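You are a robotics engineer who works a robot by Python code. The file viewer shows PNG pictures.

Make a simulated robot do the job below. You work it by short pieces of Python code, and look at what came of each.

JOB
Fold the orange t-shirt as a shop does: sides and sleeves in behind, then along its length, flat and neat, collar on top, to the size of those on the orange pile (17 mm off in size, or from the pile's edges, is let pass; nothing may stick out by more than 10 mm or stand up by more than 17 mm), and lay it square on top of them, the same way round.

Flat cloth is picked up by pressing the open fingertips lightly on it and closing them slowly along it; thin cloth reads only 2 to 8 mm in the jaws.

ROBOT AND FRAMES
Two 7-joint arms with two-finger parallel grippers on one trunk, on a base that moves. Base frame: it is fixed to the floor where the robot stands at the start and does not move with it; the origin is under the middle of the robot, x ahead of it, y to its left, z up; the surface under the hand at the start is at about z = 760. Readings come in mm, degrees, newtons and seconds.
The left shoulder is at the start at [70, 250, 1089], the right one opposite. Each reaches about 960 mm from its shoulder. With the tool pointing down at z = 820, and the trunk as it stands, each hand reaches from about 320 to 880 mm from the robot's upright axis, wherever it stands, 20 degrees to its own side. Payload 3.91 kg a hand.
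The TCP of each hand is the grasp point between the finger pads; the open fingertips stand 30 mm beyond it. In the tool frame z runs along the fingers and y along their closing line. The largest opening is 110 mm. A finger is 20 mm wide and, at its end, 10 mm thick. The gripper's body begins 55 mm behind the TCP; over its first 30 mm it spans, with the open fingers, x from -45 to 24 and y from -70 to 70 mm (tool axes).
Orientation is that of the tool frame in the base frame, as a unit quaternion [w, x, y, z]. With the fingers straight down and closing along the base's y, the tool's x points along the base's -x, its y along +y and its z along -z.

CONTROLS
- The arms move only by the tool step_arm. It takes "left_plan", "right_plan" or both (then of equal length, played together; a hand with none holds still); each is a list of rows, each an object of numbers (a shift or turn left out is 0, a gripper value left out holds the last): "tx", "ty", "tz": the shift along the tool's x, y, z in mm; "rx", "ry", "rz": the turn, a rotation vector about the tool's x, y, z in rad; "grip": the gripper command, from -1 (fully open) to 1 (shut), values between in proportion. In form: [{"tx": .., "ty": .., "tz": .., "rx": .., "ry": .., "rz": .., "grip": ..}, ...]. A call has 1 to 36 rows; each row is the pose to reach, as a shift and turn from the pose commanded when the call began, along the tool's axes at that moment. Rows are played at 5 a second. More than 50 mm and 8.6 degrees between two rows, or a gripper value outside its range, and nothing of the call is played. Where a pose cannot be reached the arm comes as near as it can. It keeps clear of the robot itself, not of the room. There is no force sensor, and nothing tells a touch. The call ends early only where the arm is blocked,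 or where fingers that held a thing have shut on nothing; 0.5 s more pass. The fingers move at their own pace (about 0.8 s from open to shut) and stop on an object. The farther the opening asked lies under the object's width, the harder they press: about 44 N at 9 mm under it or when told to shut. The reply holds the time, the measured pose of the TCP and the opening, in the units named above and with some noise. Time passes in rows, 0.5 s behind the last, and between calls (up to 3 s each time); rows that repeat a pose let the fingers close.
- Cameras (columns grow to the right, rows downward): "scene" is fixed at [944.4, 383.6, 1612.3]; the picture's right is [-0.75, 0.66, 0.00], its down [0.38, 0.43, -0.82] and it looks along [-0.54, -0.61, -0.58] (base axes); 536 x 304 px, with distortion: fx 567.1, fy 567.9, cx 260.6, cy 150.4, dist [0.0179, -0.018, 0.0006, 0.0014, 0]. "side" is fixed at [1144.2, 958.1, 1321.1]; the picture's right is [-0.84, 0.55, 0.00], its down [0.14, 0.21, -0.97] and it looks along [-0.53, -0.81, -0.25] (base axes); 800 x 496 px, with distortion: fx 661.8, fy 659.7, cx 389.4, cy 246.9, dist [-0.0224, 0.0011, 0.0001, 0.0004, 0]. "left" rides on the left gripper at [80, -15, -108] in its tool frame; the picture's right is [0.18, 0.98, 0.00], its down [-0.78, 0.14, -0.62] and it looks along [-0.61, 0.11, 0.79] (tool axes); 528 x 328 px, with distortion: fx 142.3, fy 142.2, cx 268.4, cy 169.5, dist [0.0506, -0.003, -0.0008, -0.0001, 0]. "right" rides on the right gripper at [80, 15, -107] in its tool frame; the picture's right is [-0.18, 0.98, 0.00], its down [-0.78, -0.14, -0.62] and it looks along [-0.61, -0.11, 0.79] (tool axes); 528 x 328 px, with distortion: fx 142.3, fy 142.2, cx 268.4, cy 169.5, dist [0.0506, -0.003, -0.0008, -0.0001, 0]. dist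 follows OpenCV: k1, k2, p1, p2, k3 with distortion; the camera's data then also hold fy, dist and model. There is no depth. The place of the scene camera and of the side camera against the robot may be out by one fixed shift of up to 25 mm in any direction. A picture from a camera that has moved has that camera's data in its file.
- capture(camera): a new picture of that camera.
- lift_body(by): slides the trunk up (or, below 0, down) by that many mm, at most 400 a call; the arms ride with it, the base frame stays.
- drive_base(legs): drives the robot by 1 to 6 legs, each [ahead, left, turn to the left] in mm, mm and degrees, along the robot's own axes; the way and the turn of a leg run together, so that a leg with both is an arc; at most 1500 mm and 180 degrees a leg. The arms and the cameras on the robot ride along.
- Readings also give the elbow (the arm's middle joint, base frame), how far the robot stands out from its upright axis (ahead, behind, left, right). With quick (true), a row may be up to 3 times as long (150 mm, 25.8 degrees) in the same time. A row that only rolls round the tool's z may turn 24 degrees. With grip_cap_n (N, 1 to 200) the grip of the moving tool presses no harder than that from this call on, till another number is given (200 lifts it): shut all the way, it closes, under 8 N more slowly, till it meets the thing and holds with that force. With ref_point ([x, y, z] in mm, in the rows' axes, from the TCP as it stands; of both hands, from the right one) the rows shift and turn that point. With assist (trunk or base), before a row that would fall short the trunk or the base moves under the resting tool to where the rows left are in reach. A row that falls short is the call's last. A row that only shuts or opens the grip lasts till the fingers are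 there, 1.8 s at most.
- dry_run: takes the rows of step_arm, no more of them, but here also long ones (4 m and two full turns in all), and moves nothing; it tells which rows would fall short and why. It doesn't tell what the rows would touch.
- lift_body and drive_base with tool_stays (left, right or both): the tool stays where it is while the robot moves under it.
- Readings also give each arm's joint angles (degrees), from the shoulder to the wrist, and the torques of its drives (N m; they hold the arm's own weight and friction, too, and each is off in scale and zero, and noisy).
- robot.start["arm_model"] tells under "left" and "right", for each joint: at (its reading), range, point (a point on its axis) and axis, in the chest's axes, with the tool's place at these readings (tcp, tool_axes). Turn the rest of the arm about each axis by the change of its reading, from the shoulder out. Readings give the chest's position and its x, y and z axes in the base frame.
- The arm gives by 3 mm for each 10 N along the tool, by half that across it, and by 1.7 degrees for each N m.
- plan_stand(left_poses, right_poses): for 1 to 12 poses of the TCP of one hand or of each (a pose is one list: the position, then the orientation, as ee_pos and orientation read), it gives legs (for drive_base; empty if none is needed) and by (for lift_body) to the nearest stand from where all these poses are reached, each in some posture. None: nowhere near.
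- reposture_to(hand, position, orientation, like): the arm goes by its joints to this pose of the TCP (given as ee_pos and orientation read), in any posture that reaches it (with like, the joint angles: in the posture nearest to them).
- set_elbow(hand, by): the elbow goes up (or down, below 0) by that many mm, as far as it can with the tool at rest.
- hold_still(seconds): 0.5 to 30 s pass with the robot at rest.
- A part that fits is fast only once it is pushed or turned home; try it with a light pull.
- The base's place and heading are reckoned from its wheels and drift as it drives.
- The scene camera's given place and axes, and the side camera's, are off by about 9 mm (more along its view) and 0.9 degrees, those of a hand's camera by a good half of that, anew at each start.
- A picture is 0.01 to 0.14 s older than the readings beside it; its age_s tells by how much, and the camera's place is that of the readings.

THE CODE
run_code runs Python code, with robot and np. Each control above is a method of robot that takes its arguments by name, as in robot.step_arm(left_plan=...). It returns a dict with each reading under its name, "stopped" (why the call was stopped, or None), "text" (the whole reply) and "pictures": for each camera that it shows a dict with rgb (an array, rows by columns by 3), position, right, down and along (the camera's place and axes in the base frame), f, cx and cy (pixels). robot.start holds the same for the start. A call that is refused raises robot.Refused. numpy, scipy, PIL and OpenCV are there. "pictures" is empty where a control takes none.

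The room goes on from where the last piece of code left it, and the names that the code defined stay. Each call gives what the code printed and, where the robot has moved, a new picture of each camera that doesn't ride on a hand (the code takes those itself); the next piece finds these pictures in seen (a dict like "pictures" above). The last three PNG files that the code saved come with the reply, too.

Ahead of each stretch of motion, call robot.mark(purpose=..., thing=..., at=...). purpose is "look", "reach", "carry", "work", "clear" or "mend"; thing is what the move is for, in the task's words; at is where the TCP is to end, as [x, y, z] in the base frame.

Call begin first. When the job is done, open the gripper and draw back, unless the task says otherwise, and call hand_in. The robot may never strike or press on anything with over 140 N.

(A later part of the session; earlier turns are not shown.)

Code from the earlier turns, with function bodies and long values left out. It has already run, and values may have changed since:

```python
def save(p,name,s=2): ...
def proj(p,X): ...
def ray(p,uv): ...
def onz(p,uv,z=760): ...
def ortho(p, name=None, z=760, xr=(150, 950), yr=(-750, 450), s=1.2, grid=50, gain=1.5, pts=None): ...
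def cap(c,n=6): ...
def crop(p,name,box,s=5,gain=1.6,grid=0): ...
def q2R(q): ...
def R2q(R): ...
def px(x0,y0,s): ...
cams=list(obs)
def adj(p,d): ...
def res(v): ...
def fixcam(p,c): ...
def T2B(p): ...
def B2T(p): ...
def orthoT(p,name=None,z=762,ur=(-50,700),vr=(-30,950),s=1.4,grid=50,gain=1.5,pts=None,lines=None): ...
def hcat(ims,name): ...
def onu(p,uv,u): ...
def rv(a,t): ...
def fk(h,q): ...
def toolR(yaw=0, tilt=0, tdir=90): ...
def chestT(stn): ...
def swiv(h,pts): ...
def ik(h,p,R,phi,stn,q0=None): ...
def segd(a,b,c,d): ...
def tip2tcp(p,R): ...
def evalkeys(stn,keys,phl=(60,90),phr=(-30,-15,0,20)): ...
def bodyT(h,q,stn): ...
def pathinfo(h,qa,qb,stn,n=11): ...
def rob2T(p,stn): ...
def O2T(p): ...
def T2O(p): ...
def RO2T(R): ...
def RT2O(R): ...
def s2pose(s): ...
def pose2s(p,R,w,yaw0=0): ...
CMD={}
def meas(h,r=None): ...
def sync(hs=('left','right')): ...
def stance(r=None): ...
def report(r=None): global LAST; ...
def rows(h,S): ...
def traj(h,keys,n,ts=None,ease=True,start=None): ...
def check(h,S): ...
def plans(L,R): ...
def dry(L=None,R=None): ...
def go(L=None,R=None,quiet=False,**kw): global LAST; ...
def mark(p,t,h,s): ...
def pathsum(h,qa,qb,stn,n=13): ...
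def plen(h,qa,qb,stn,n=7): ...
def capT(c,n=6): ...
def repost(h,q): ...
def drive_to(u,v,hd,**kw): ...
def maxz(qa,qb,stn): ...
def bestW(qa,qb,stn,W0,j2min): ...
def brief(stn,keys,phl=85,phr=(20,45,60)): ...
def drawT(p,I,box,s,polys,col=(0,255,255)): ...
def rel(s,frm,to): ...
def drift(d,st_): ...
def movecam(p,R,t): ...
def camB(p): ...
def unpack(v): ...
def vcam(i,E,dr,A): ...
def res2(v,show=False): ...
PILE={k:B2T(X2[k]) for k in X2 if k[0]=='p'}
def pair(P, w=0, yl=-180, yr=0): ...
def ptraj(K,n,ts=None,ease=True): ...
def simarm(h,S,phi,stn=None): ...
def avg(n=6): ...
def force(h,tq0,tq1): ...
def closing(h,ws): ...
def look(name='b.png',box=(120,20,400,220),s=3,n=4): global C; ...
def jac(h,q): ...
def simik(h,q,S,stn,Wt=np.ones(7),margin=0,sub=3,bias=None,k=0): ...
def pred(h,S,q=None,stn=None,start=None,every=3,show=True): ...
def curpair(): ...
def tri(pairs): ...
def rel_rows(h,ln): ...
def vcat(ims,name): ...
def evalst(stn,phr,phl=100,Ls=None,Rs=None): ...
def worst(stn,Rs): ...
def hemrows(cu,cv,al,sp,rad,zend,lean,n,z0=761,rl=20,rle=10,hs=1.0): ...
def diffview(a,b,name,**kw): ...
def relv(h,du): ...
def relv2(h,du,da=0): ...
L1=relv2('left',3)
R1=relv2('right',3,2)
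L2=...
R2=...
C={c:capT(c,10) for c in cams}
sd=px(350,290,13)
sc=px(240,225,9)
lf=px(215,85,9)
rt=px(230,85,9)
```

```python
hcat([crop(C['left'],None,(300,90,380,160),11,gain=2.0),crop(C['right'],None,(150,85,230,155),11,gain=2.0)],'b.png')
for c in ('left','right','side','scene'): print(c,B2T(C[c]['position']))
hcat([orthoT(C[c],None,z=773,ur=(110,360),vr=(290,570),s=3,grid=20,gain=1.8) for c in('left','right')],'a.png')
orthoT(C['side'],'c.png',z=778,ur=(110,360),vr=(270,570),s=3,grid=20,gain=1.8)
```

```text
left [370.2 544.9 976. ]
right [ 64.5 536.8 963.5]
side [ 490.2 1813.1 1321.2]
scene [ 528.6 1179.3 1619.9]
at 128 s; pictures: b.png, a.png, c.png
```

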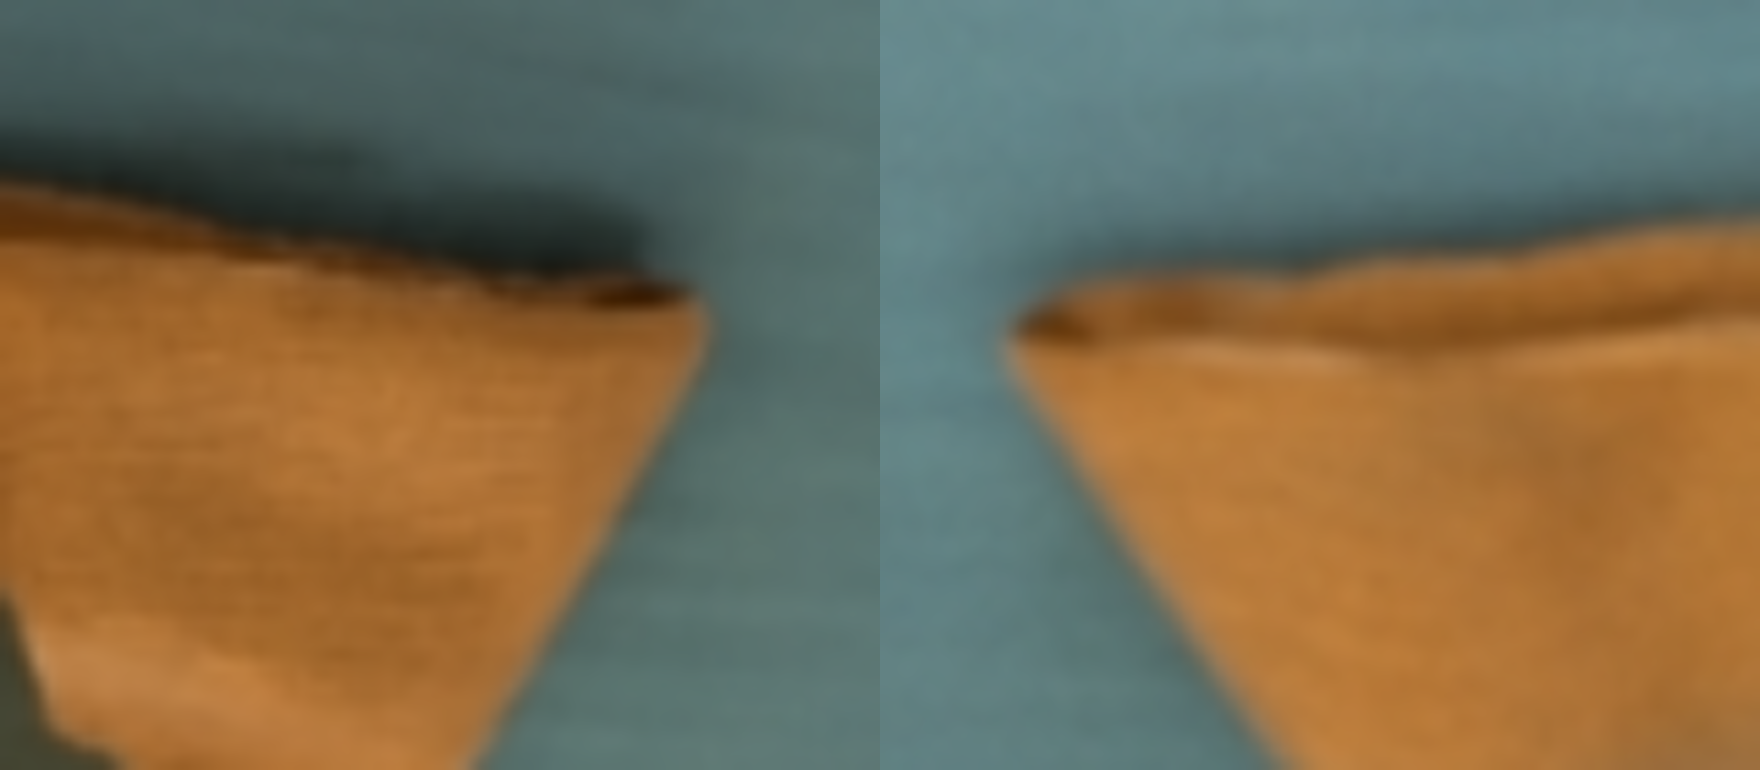

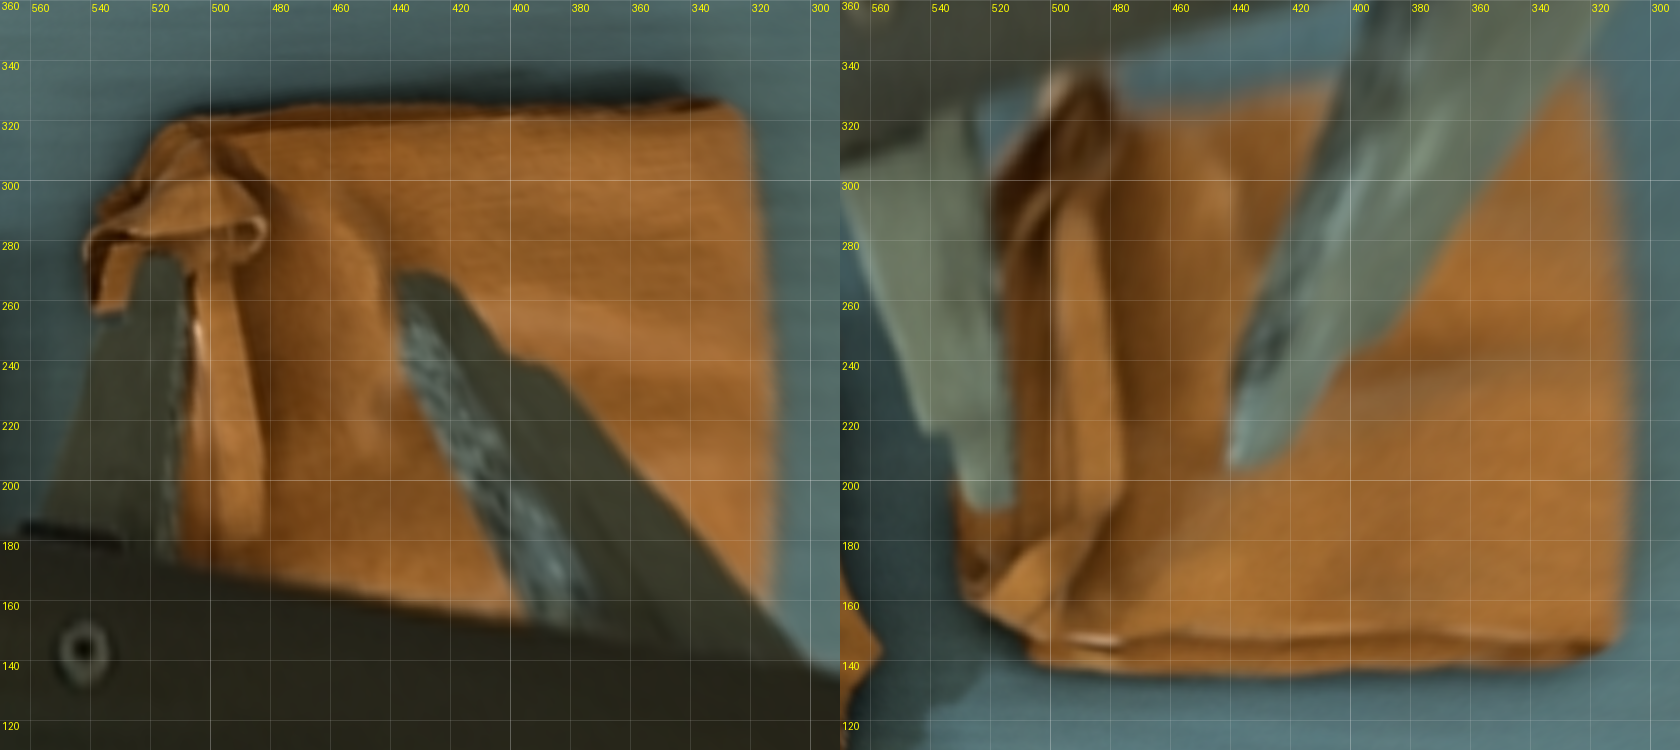

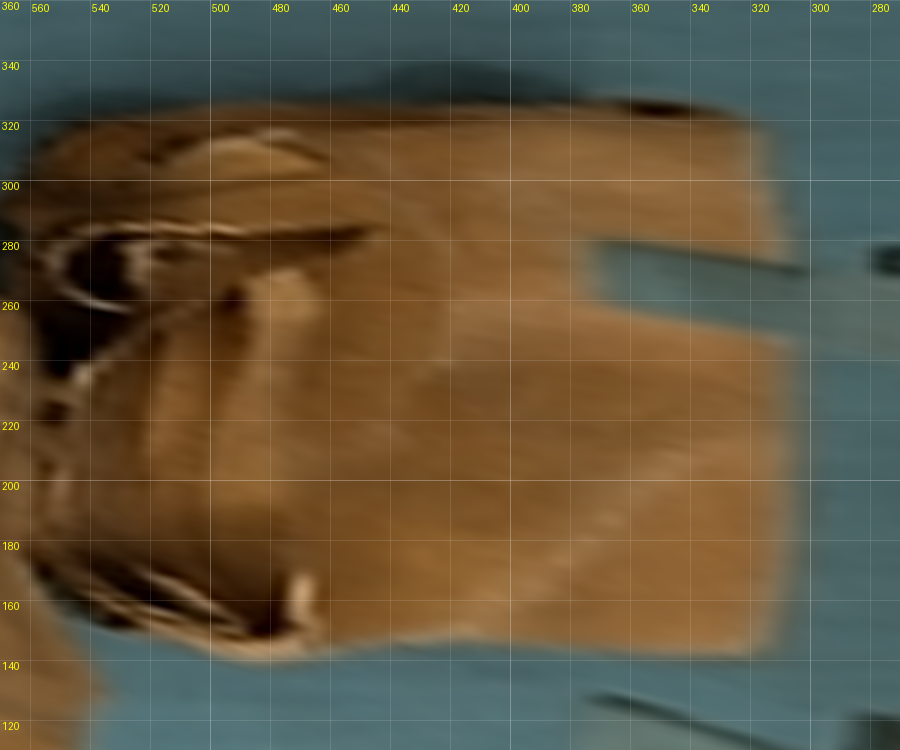

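```python
ts=[.22,.40,.52,.86,1]
L3=traj('left',[[289,462,822,-177.7,-5,-8,14],[282,456,790,-177.7,-8,-5,0],[282,468,780.5,-177.7,-8,-5,0],[289,528,779,-177.7,-8,-9,0],[290,540,792,-177.7,-7,-10,0]],18,ts=ts,ease=False)
R3=traj('right',[[174,460,820,2.3,9,-8,14],[185,454,787,2.3,10,-5,0],[185,466,777.5,2.3,10,-5,0],[176,526,776,2.3,10,-9,0],[174,537,790,2.3,9,-10,0]],18,ts=ts,ease=False)
L4=traj('left',[[294,530,825,-177.7,-3,-9,20],[298,490,848,-177.7,0,-7,42]],6,start=L3[-1],ease=False)
R4=traj('right',[[168,528,823,2.3,8,-9,20],[163,488,846,2.3,8,-7,42]],6,start=R3[-1],ease=False)
dry(np.r_[L3,L4],np.r_[R3,R4]); pred('right',np.r_[R3,R4],every=4)
print(np.round(L3,1))
```

```text
[(np.float64(19.0), np.float64(1.7)), (np.float64(19.2), np.float64(1.2))] every row is in reach
r 0 [163. 485. 837.   2.   8. -11.] [ 52.  -6. -99.  94.  39. -94.  53.] phi 63 elb [ -91.  230. 1069.] gv 420
r 4 [178. 457. 810.   2.   9.  -7.] [ 51.  -2. -98.  92.  39. -86.  48.] phi 64 elb [-111.  211. 1065.] gv 391
r 8 [185. 463. 778.   2.  10.  -5.] [ 49.  -3. -99.  87.  38. -80.  47.] phi 63 elb [-115.  222. 1053.] gv 397
r 12 [180. 503. 776.   2.  10.  -7.] [  47.   -7. -101.   86.   35.  -84.   51.] phi 61 elb [-100.  251. 1045.] gv 437
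r 16 [175. 534. 782.   2.  10. -10.] [  46.  -11. -102.   85.   34.  -88.   53.] phi 60 elb [ -87.  276. 1043.] gv 468
r 20 [168. 528. 823.   2.   8.  -9.] [ 48. -10. -99.  91.  37. -93.  54.] phi 60 elb [ -84.  262. 1055.] gv 462
r 23 [163. 488. 846.   2.   8.  -7.] [ 51.  -4. -96.  96.  41. -93.  51.] phi 61 elb [-100.  223. 1065.] gv 422
right min elbow v 211 min hand v 388 limit margins [112.  11.  44.  48. 123.  21. 118.] end phi 61
[[ 295.9  486.8  839.3 -177.7   -1.4  -10.9   33.8]
 [ 293.5  475.5  834.4 -177.7   -2.7   -9.9   26.2]
 [ 291.2  466.9  828.4 -177.7   -3.9   -8.9   19.6]
 [ 288.9  461.9  821.7 -177.7   -5.    -8.    13.8]
 [ 286.2  459.1  812.2 -177.7   -6.2   -6.8    8. ]
 [ 283.5  457.   800.8 -177.7   -7.4   -5.7    2.8]
 [ 282.1  456.   791.3 -177.7   -8.    -5.     0.1]
 [ 282.   458.5  785.3 -177.7   -8.    -5.     0. ]
 [ 282.   465.4  781.  -177.7   -8.    -5.     0. ]
 [ 282.2  473.   780.2 -177.7   -8.    -5.1    0. ]
 [ 283.1  482.6  779.8 -177.7   -8.    -5.6    0. ]
 [ 284.4  493.7  779.4 -177.7   -8.    -6.3    0. ]
 [ 286.   505.1  779.2 -177.7   -8.    -7.1    0. ]
 [ 287.5  515.8  779.1 -177.7   -8.    -8.     0. ]
 [ 288.7  524.7  779.  -177.7   -8.    -8.7    0. ]
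 [ 289.3  531.   779.9 -177.7   -7.9   -9.2    0. ]
 [ 289.7  536.1  785.  -177.7   -7.5   -9.6    0. ]
 [ 290.   540.   792.  -177.7   -7.   -10.     0. ]]
at 128 s; pictures: scene, side
```

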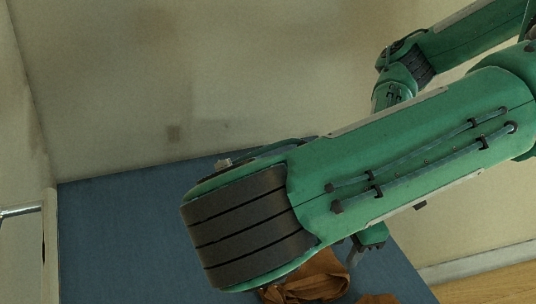

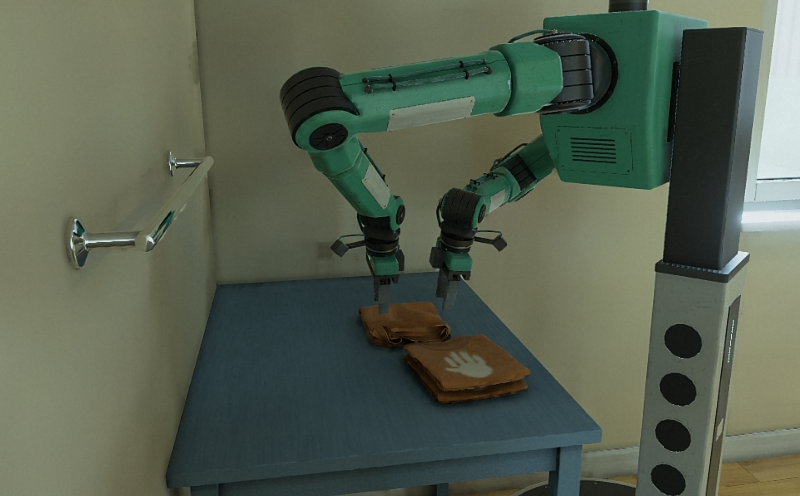

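```python
L3[6:,2]+=1; R3[6:,2]+=1
mark('mend','turned-back hem of the orange t-shirt','right',R3[14])
go(L3[:9],R3[:9])
look('b.png',box=(190,80,360,200),s=5)
crop(C['side'],'a.png',(340,270,480,360),10,gain=2.0)
```

```text
t 130.8 stopped None stance [-204.4  636.7  -48.2 1315.8]
left tip [ 281.1  465.2  782.7 -177.7   -8.    -4.9    0. ] cmd [ 282.   465.4  782.  -177.7   -8.    -5.     0. ] 
   q [  76.5   48.5 -124.4  105.7   71.   -43.5  -64.4] elb [ 423.2  744.4 1240. ] phi 115 tq [14.1  3.1  4.8  4.1 -0.3 -0.2  0. ]
right tip [184.5 463.  779.8   2.5   9.9  -4.9   0. ] cmd [185.  463.4 779.    2.3  10.   -5.    0. ] 
   q [ 49.   -2.8 -98.7  87.3  38.2 -80.4  46.3] elb [-116.5  223.9 1052. ] phi 64 tq [20.1 -8.3  5.5  8.1  0.3  0.2  0.1]
at 131 s; pictures: scene, side, b.png, a.png
```

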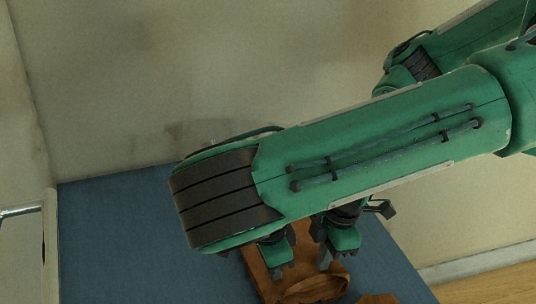

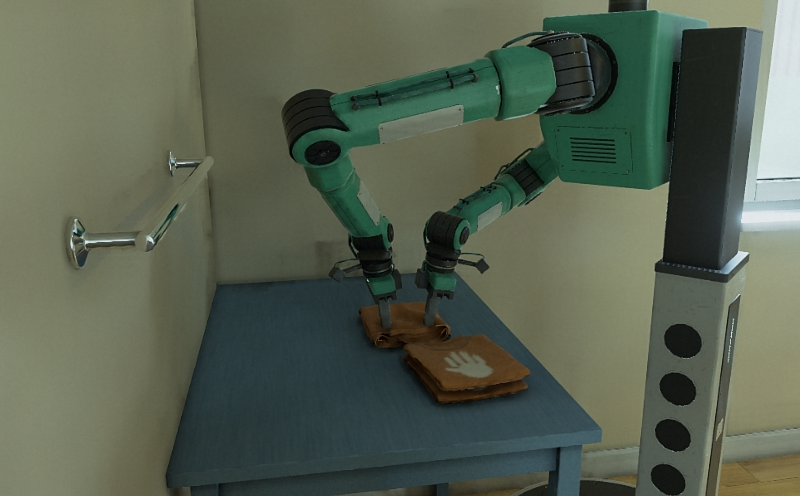

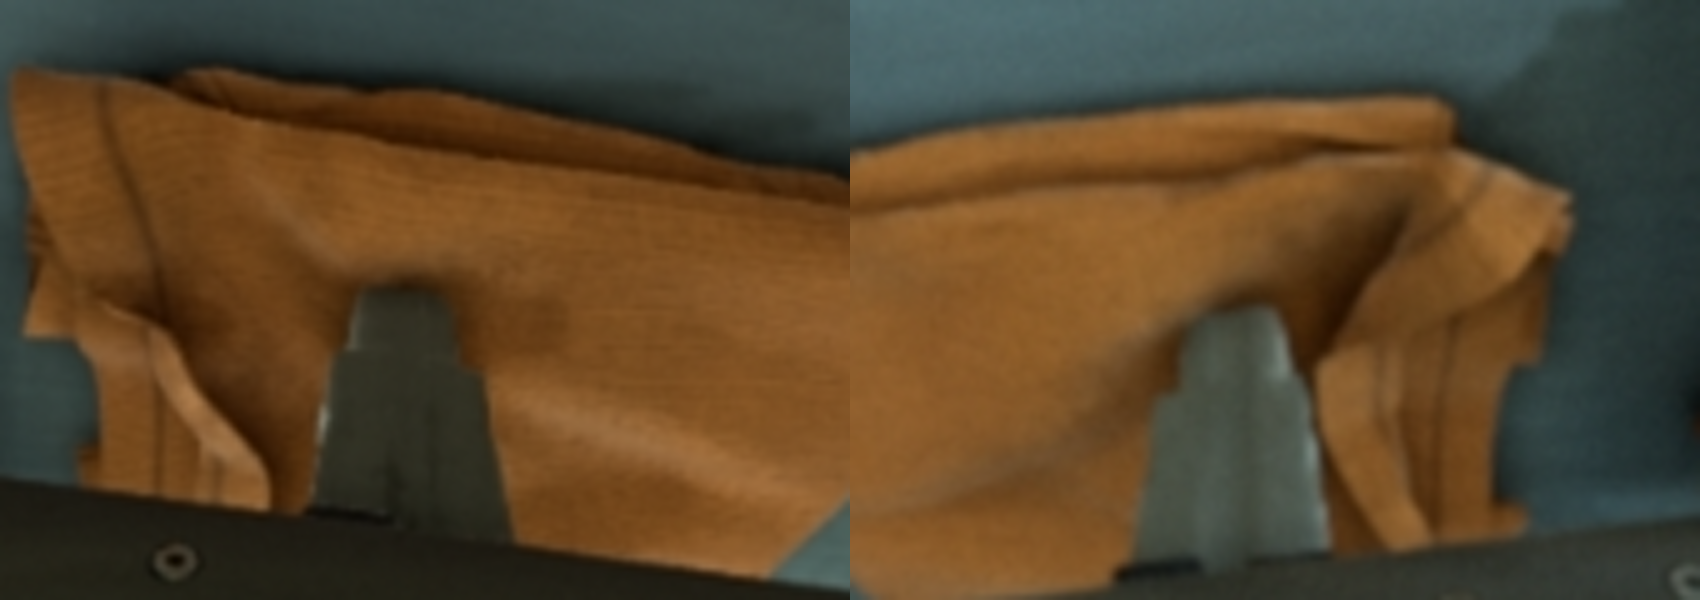

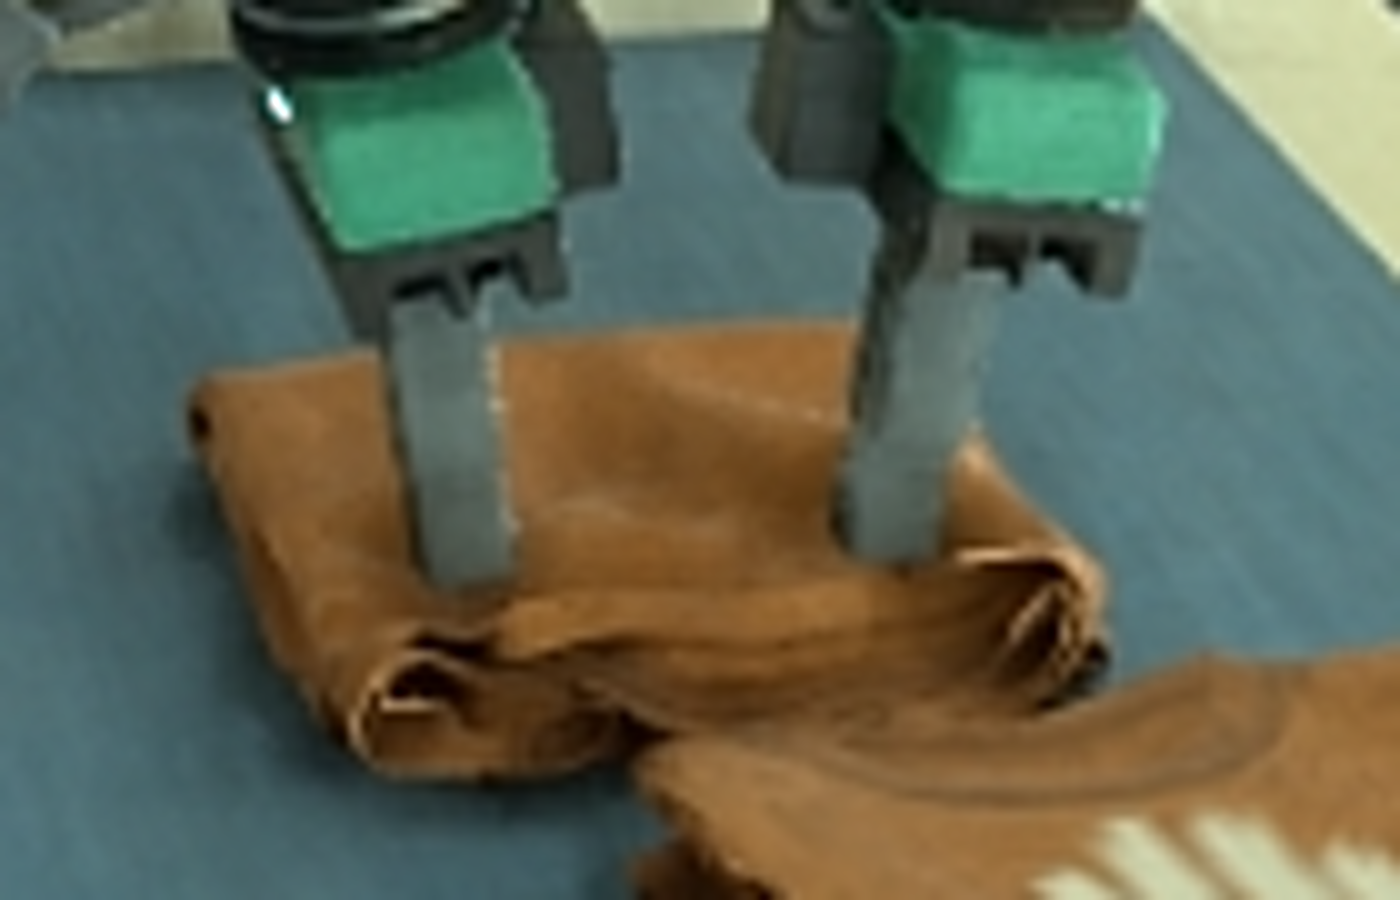

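```python
hcat([orthoT(C[c],None,z=773,ur=(110,360),vr=(290,570),s=3,grid=20,gain=1.8) for c in('left','right')],'a.png')
crop(C['scene'],'c.png',(230,205,390,304),9,gain=2.0)
sd=px(340,270,10); lf=px(190,80,5)
print('far corner',tri([(C['side'],sd(352,740)),(C['left'],lf(14,72))]))
print('far flap end',tri([(C['side'],sd(615,750)),(C['left'],lf(25,335))]))
```

```text
far corner (array([314.5, 537.8, 774.9]), [array([ 0.1, -0. ]), array([-0. , -0.3])])
far flap end (array([258.4, 544.8, 772.4]), [array([ 0.8, -0.7]), array([-0.1, -2. ])])
at 131 s; pictures: a.png, c.png
```

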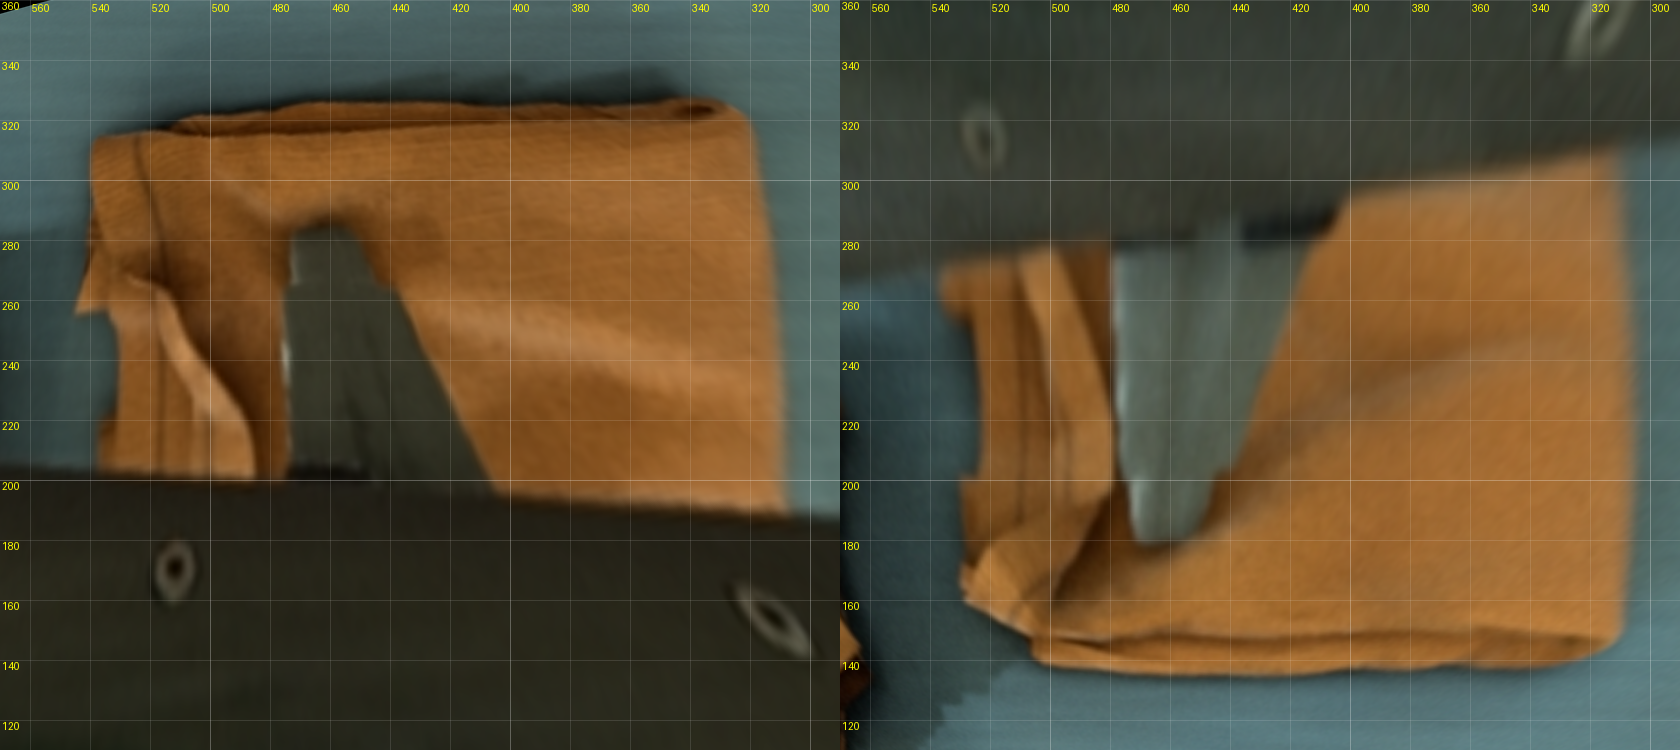

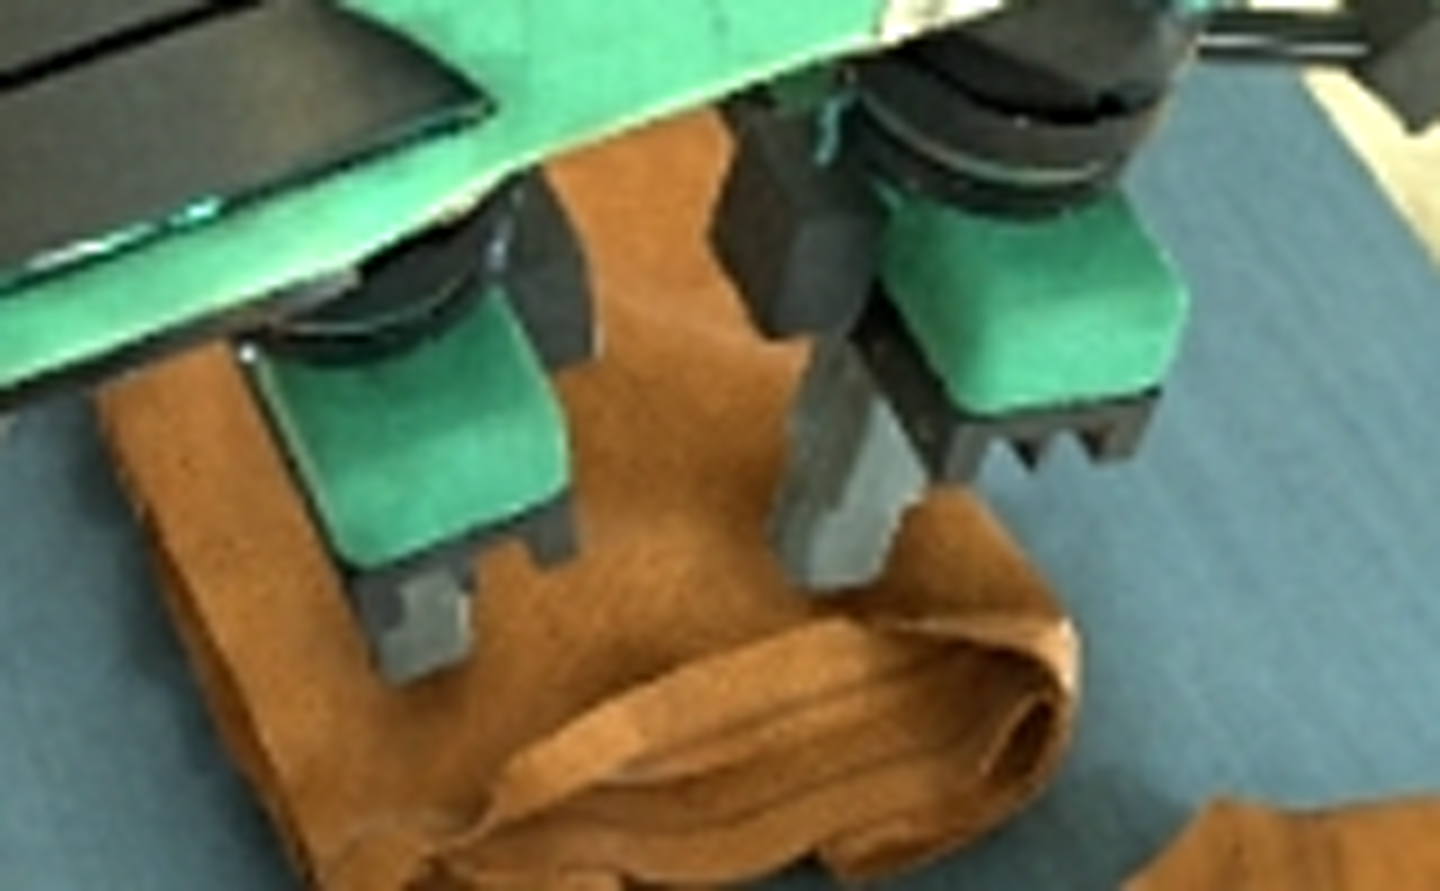

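```python
C={c:capT(c,10) for c in cams}
vcat([crop(C['left'],None,(20,60,230,220),6,gain=2.6),crop(C['right'],None,(290,0,500,200),6,gain=2.2)],'b.png')
crop(C['side'],'a.png',(390,320,545,415),10,gain=2.6)
print(PILE)
```

```text
{'pA': array([229.9, 798.4, 792.3]), 'pB': array([ 62.3, 767.1, 794.1]), 'pC': array([269.8, 609.9, 795.6]), 'pD': array([ 98.9, 585.5, 800.7]), 'pcn': array([145.5, 531.9, 906.4]), 'pct': array([237.4, 578.6, 788.7]), 'pmid': array([181.9, 655.5, 795.1]), 'pthumb': array([216.1, 741.9, 802.6])}
at 131 s; pictures: a.png
```

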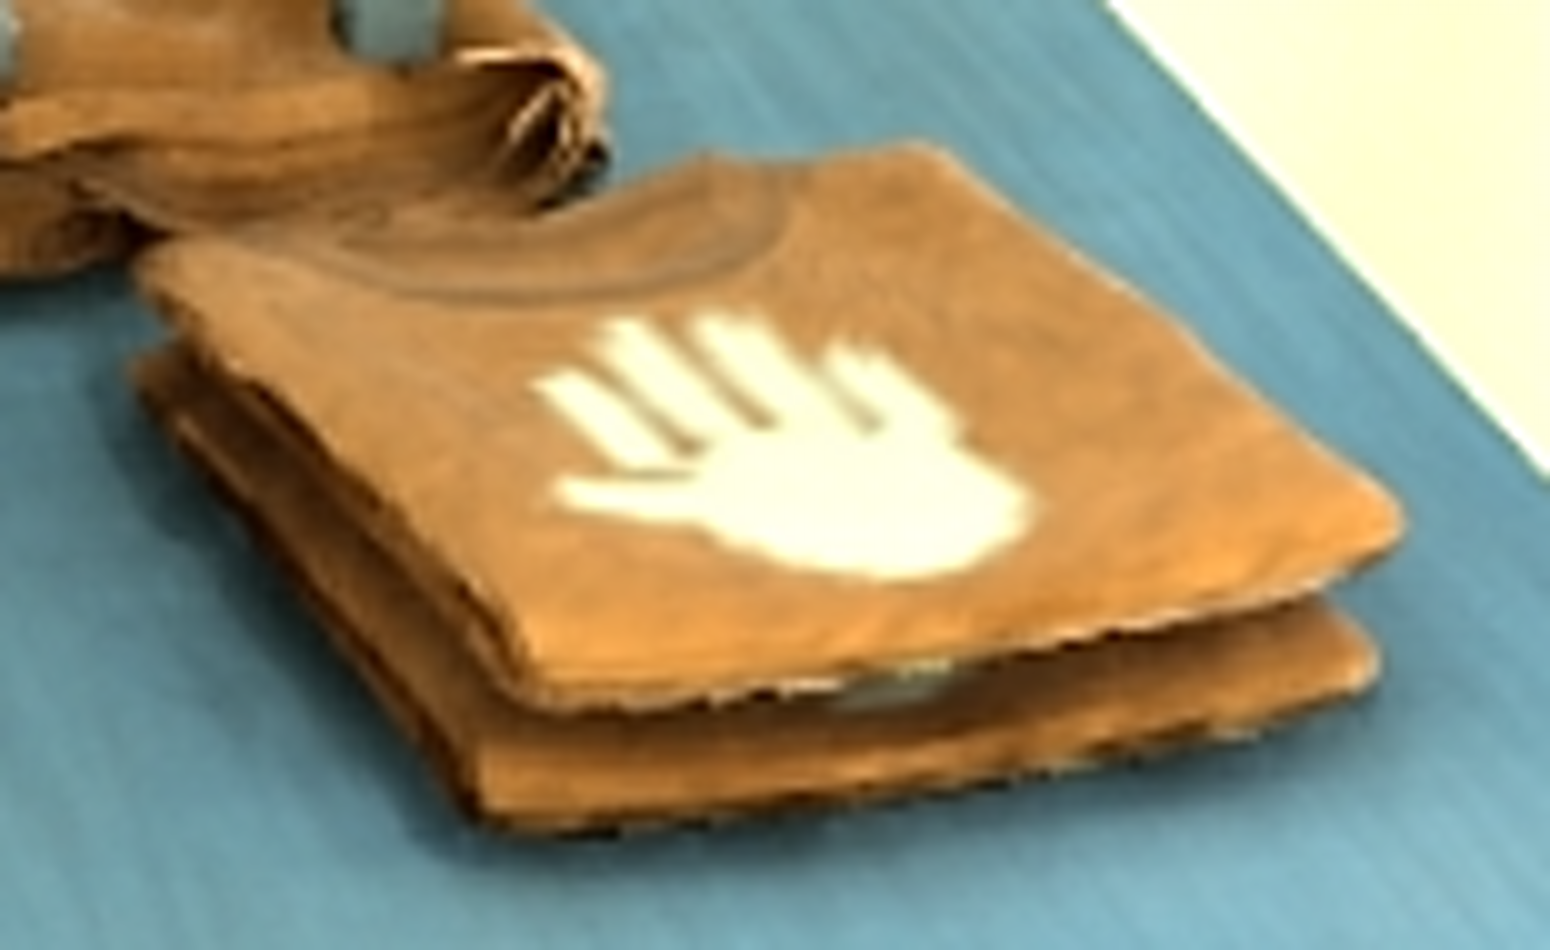

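```python
hcat([crop(C['left'],None,(0,40,230,240),4,gain=2.6),crop(C['right'],None,(290,0,520,200),4,gain=2.2)],'b.png')
hcat([orthoT(C[c],None,z=795,ur=(30,330),vr=(500,830),s=2.5,grid=20,gain=2.2) for c in('left','right')],'c.png')
```

```text
at 131 s; pictures: b.png, c.png
```

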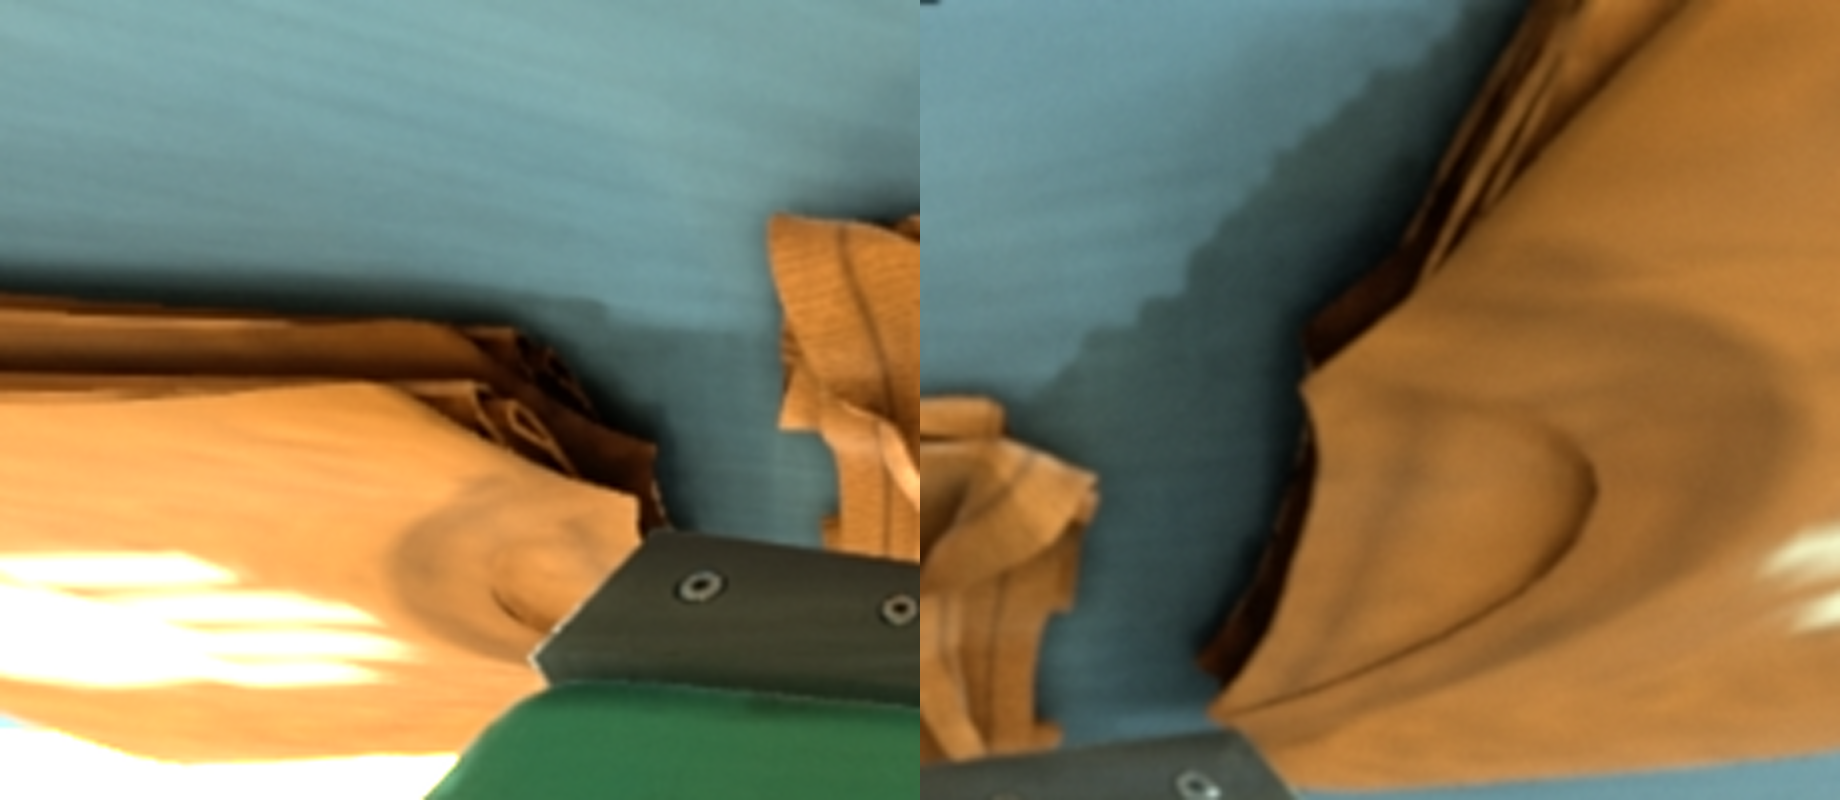

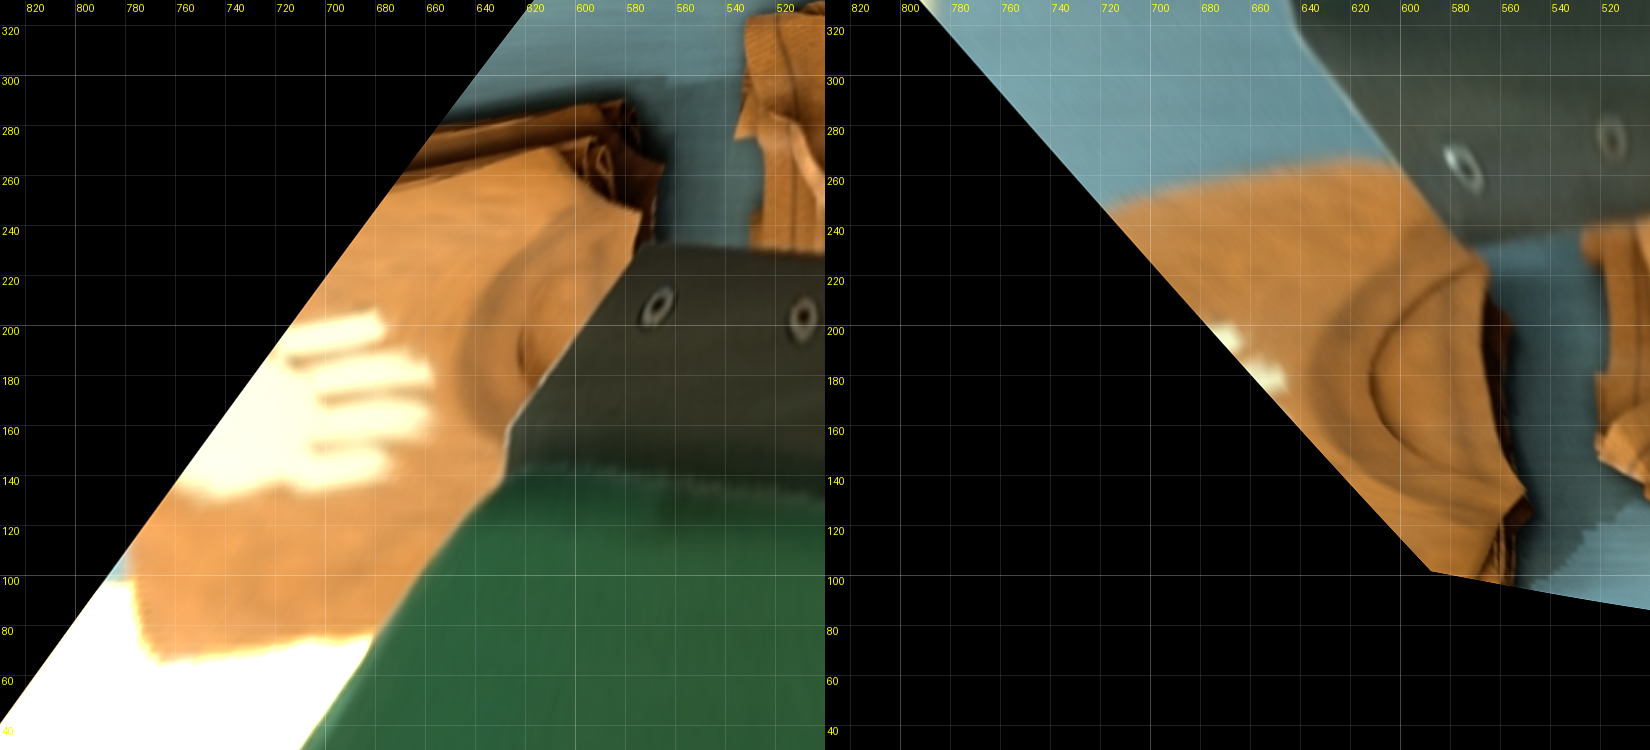

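```python
R3=traj('right',[[189,480,778.5,2.3,10,-5,0],[186,502,778,2.3,10,-7,0],[178,523,777.5,2.3,10,-9,0],[175,534,790,2.3,9,-10,0]],10,ts=[.26,.52,.8,1],ease=False)
L3=np.array([CMD['left']]*10)
L4=traj('left',[[286,462,815,-177.7,-6,-5,10],[296,440,848,-177.7,-1,-3,42]],7,start=L3[-1],ease=False)
R4=traj('right',[[169,522,826,2.3,8,-9,20],[163,450,846,2.3,8,-4,42]],7,ts=[.4,1],start=R3[-1],ease=False)
print([check(h,S) for h,S in(('left',np.r_[L3,L4]),('right',np.r_[R3,R4]))])
d=robot.dry_run(**plans(np.r_[L3,L4],np.r_[R3,R4]))['text']; print(d)
if d.startswith('every'):
    mark('mend','turned-back hem of the orange t-shirt','right',R3[7])
    go(np.r_[L3,L4],np.r_[R3,R4])
    look('b.png',box=(130,40,410,220),s=3)
    crop(C['side'],'a.png',(340,270,480,360),10,gain=2.0)
    hcat([orthoT(C[c],None,z=773,ur=(110,360),vr=(290,570),s=3,grid=20,gain=1.8) for c in('left','right')],'c.png')
```

```text
[(np.float64(13.3), np.float64(2.0)), (np.float64(24.4), np.float64(1.6))]
every row is in reach
t 134.8 stopped None stance [-204.4  636.7  -48.2 1315.7]
left tip [ 295.5  439.5  848.7 -177.8   -1.1   -3.1   42. ] cmd [ 296.   440.   848.  -177.7   -1.    -3.    42. ] 
   q [  84.3   47.5 -123.2  111.    69.6  -54.   -58.3] elb [ 428.6  731.6 1277. ] phi 112 tq [14.7  1.9  5.5  3.9 -0.3 -0.1  0.1]
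right tip [162.3 449.7 846.9   2.1   8.1  -4.2  41.8] cmd [163.  450.  846.    2.3   8.   -4.   42. ] 
   q [ 52.1   0.7 -93.9  98.   42.9 -89.3  47.4] elb [-123.4  196.3 1069. ] phi 63 tq [20.9 -8.5  5.5  7.3  0.3  0.   0.1]
at 135 s; pictures: scene, side, b.png, a.png, c.png
```

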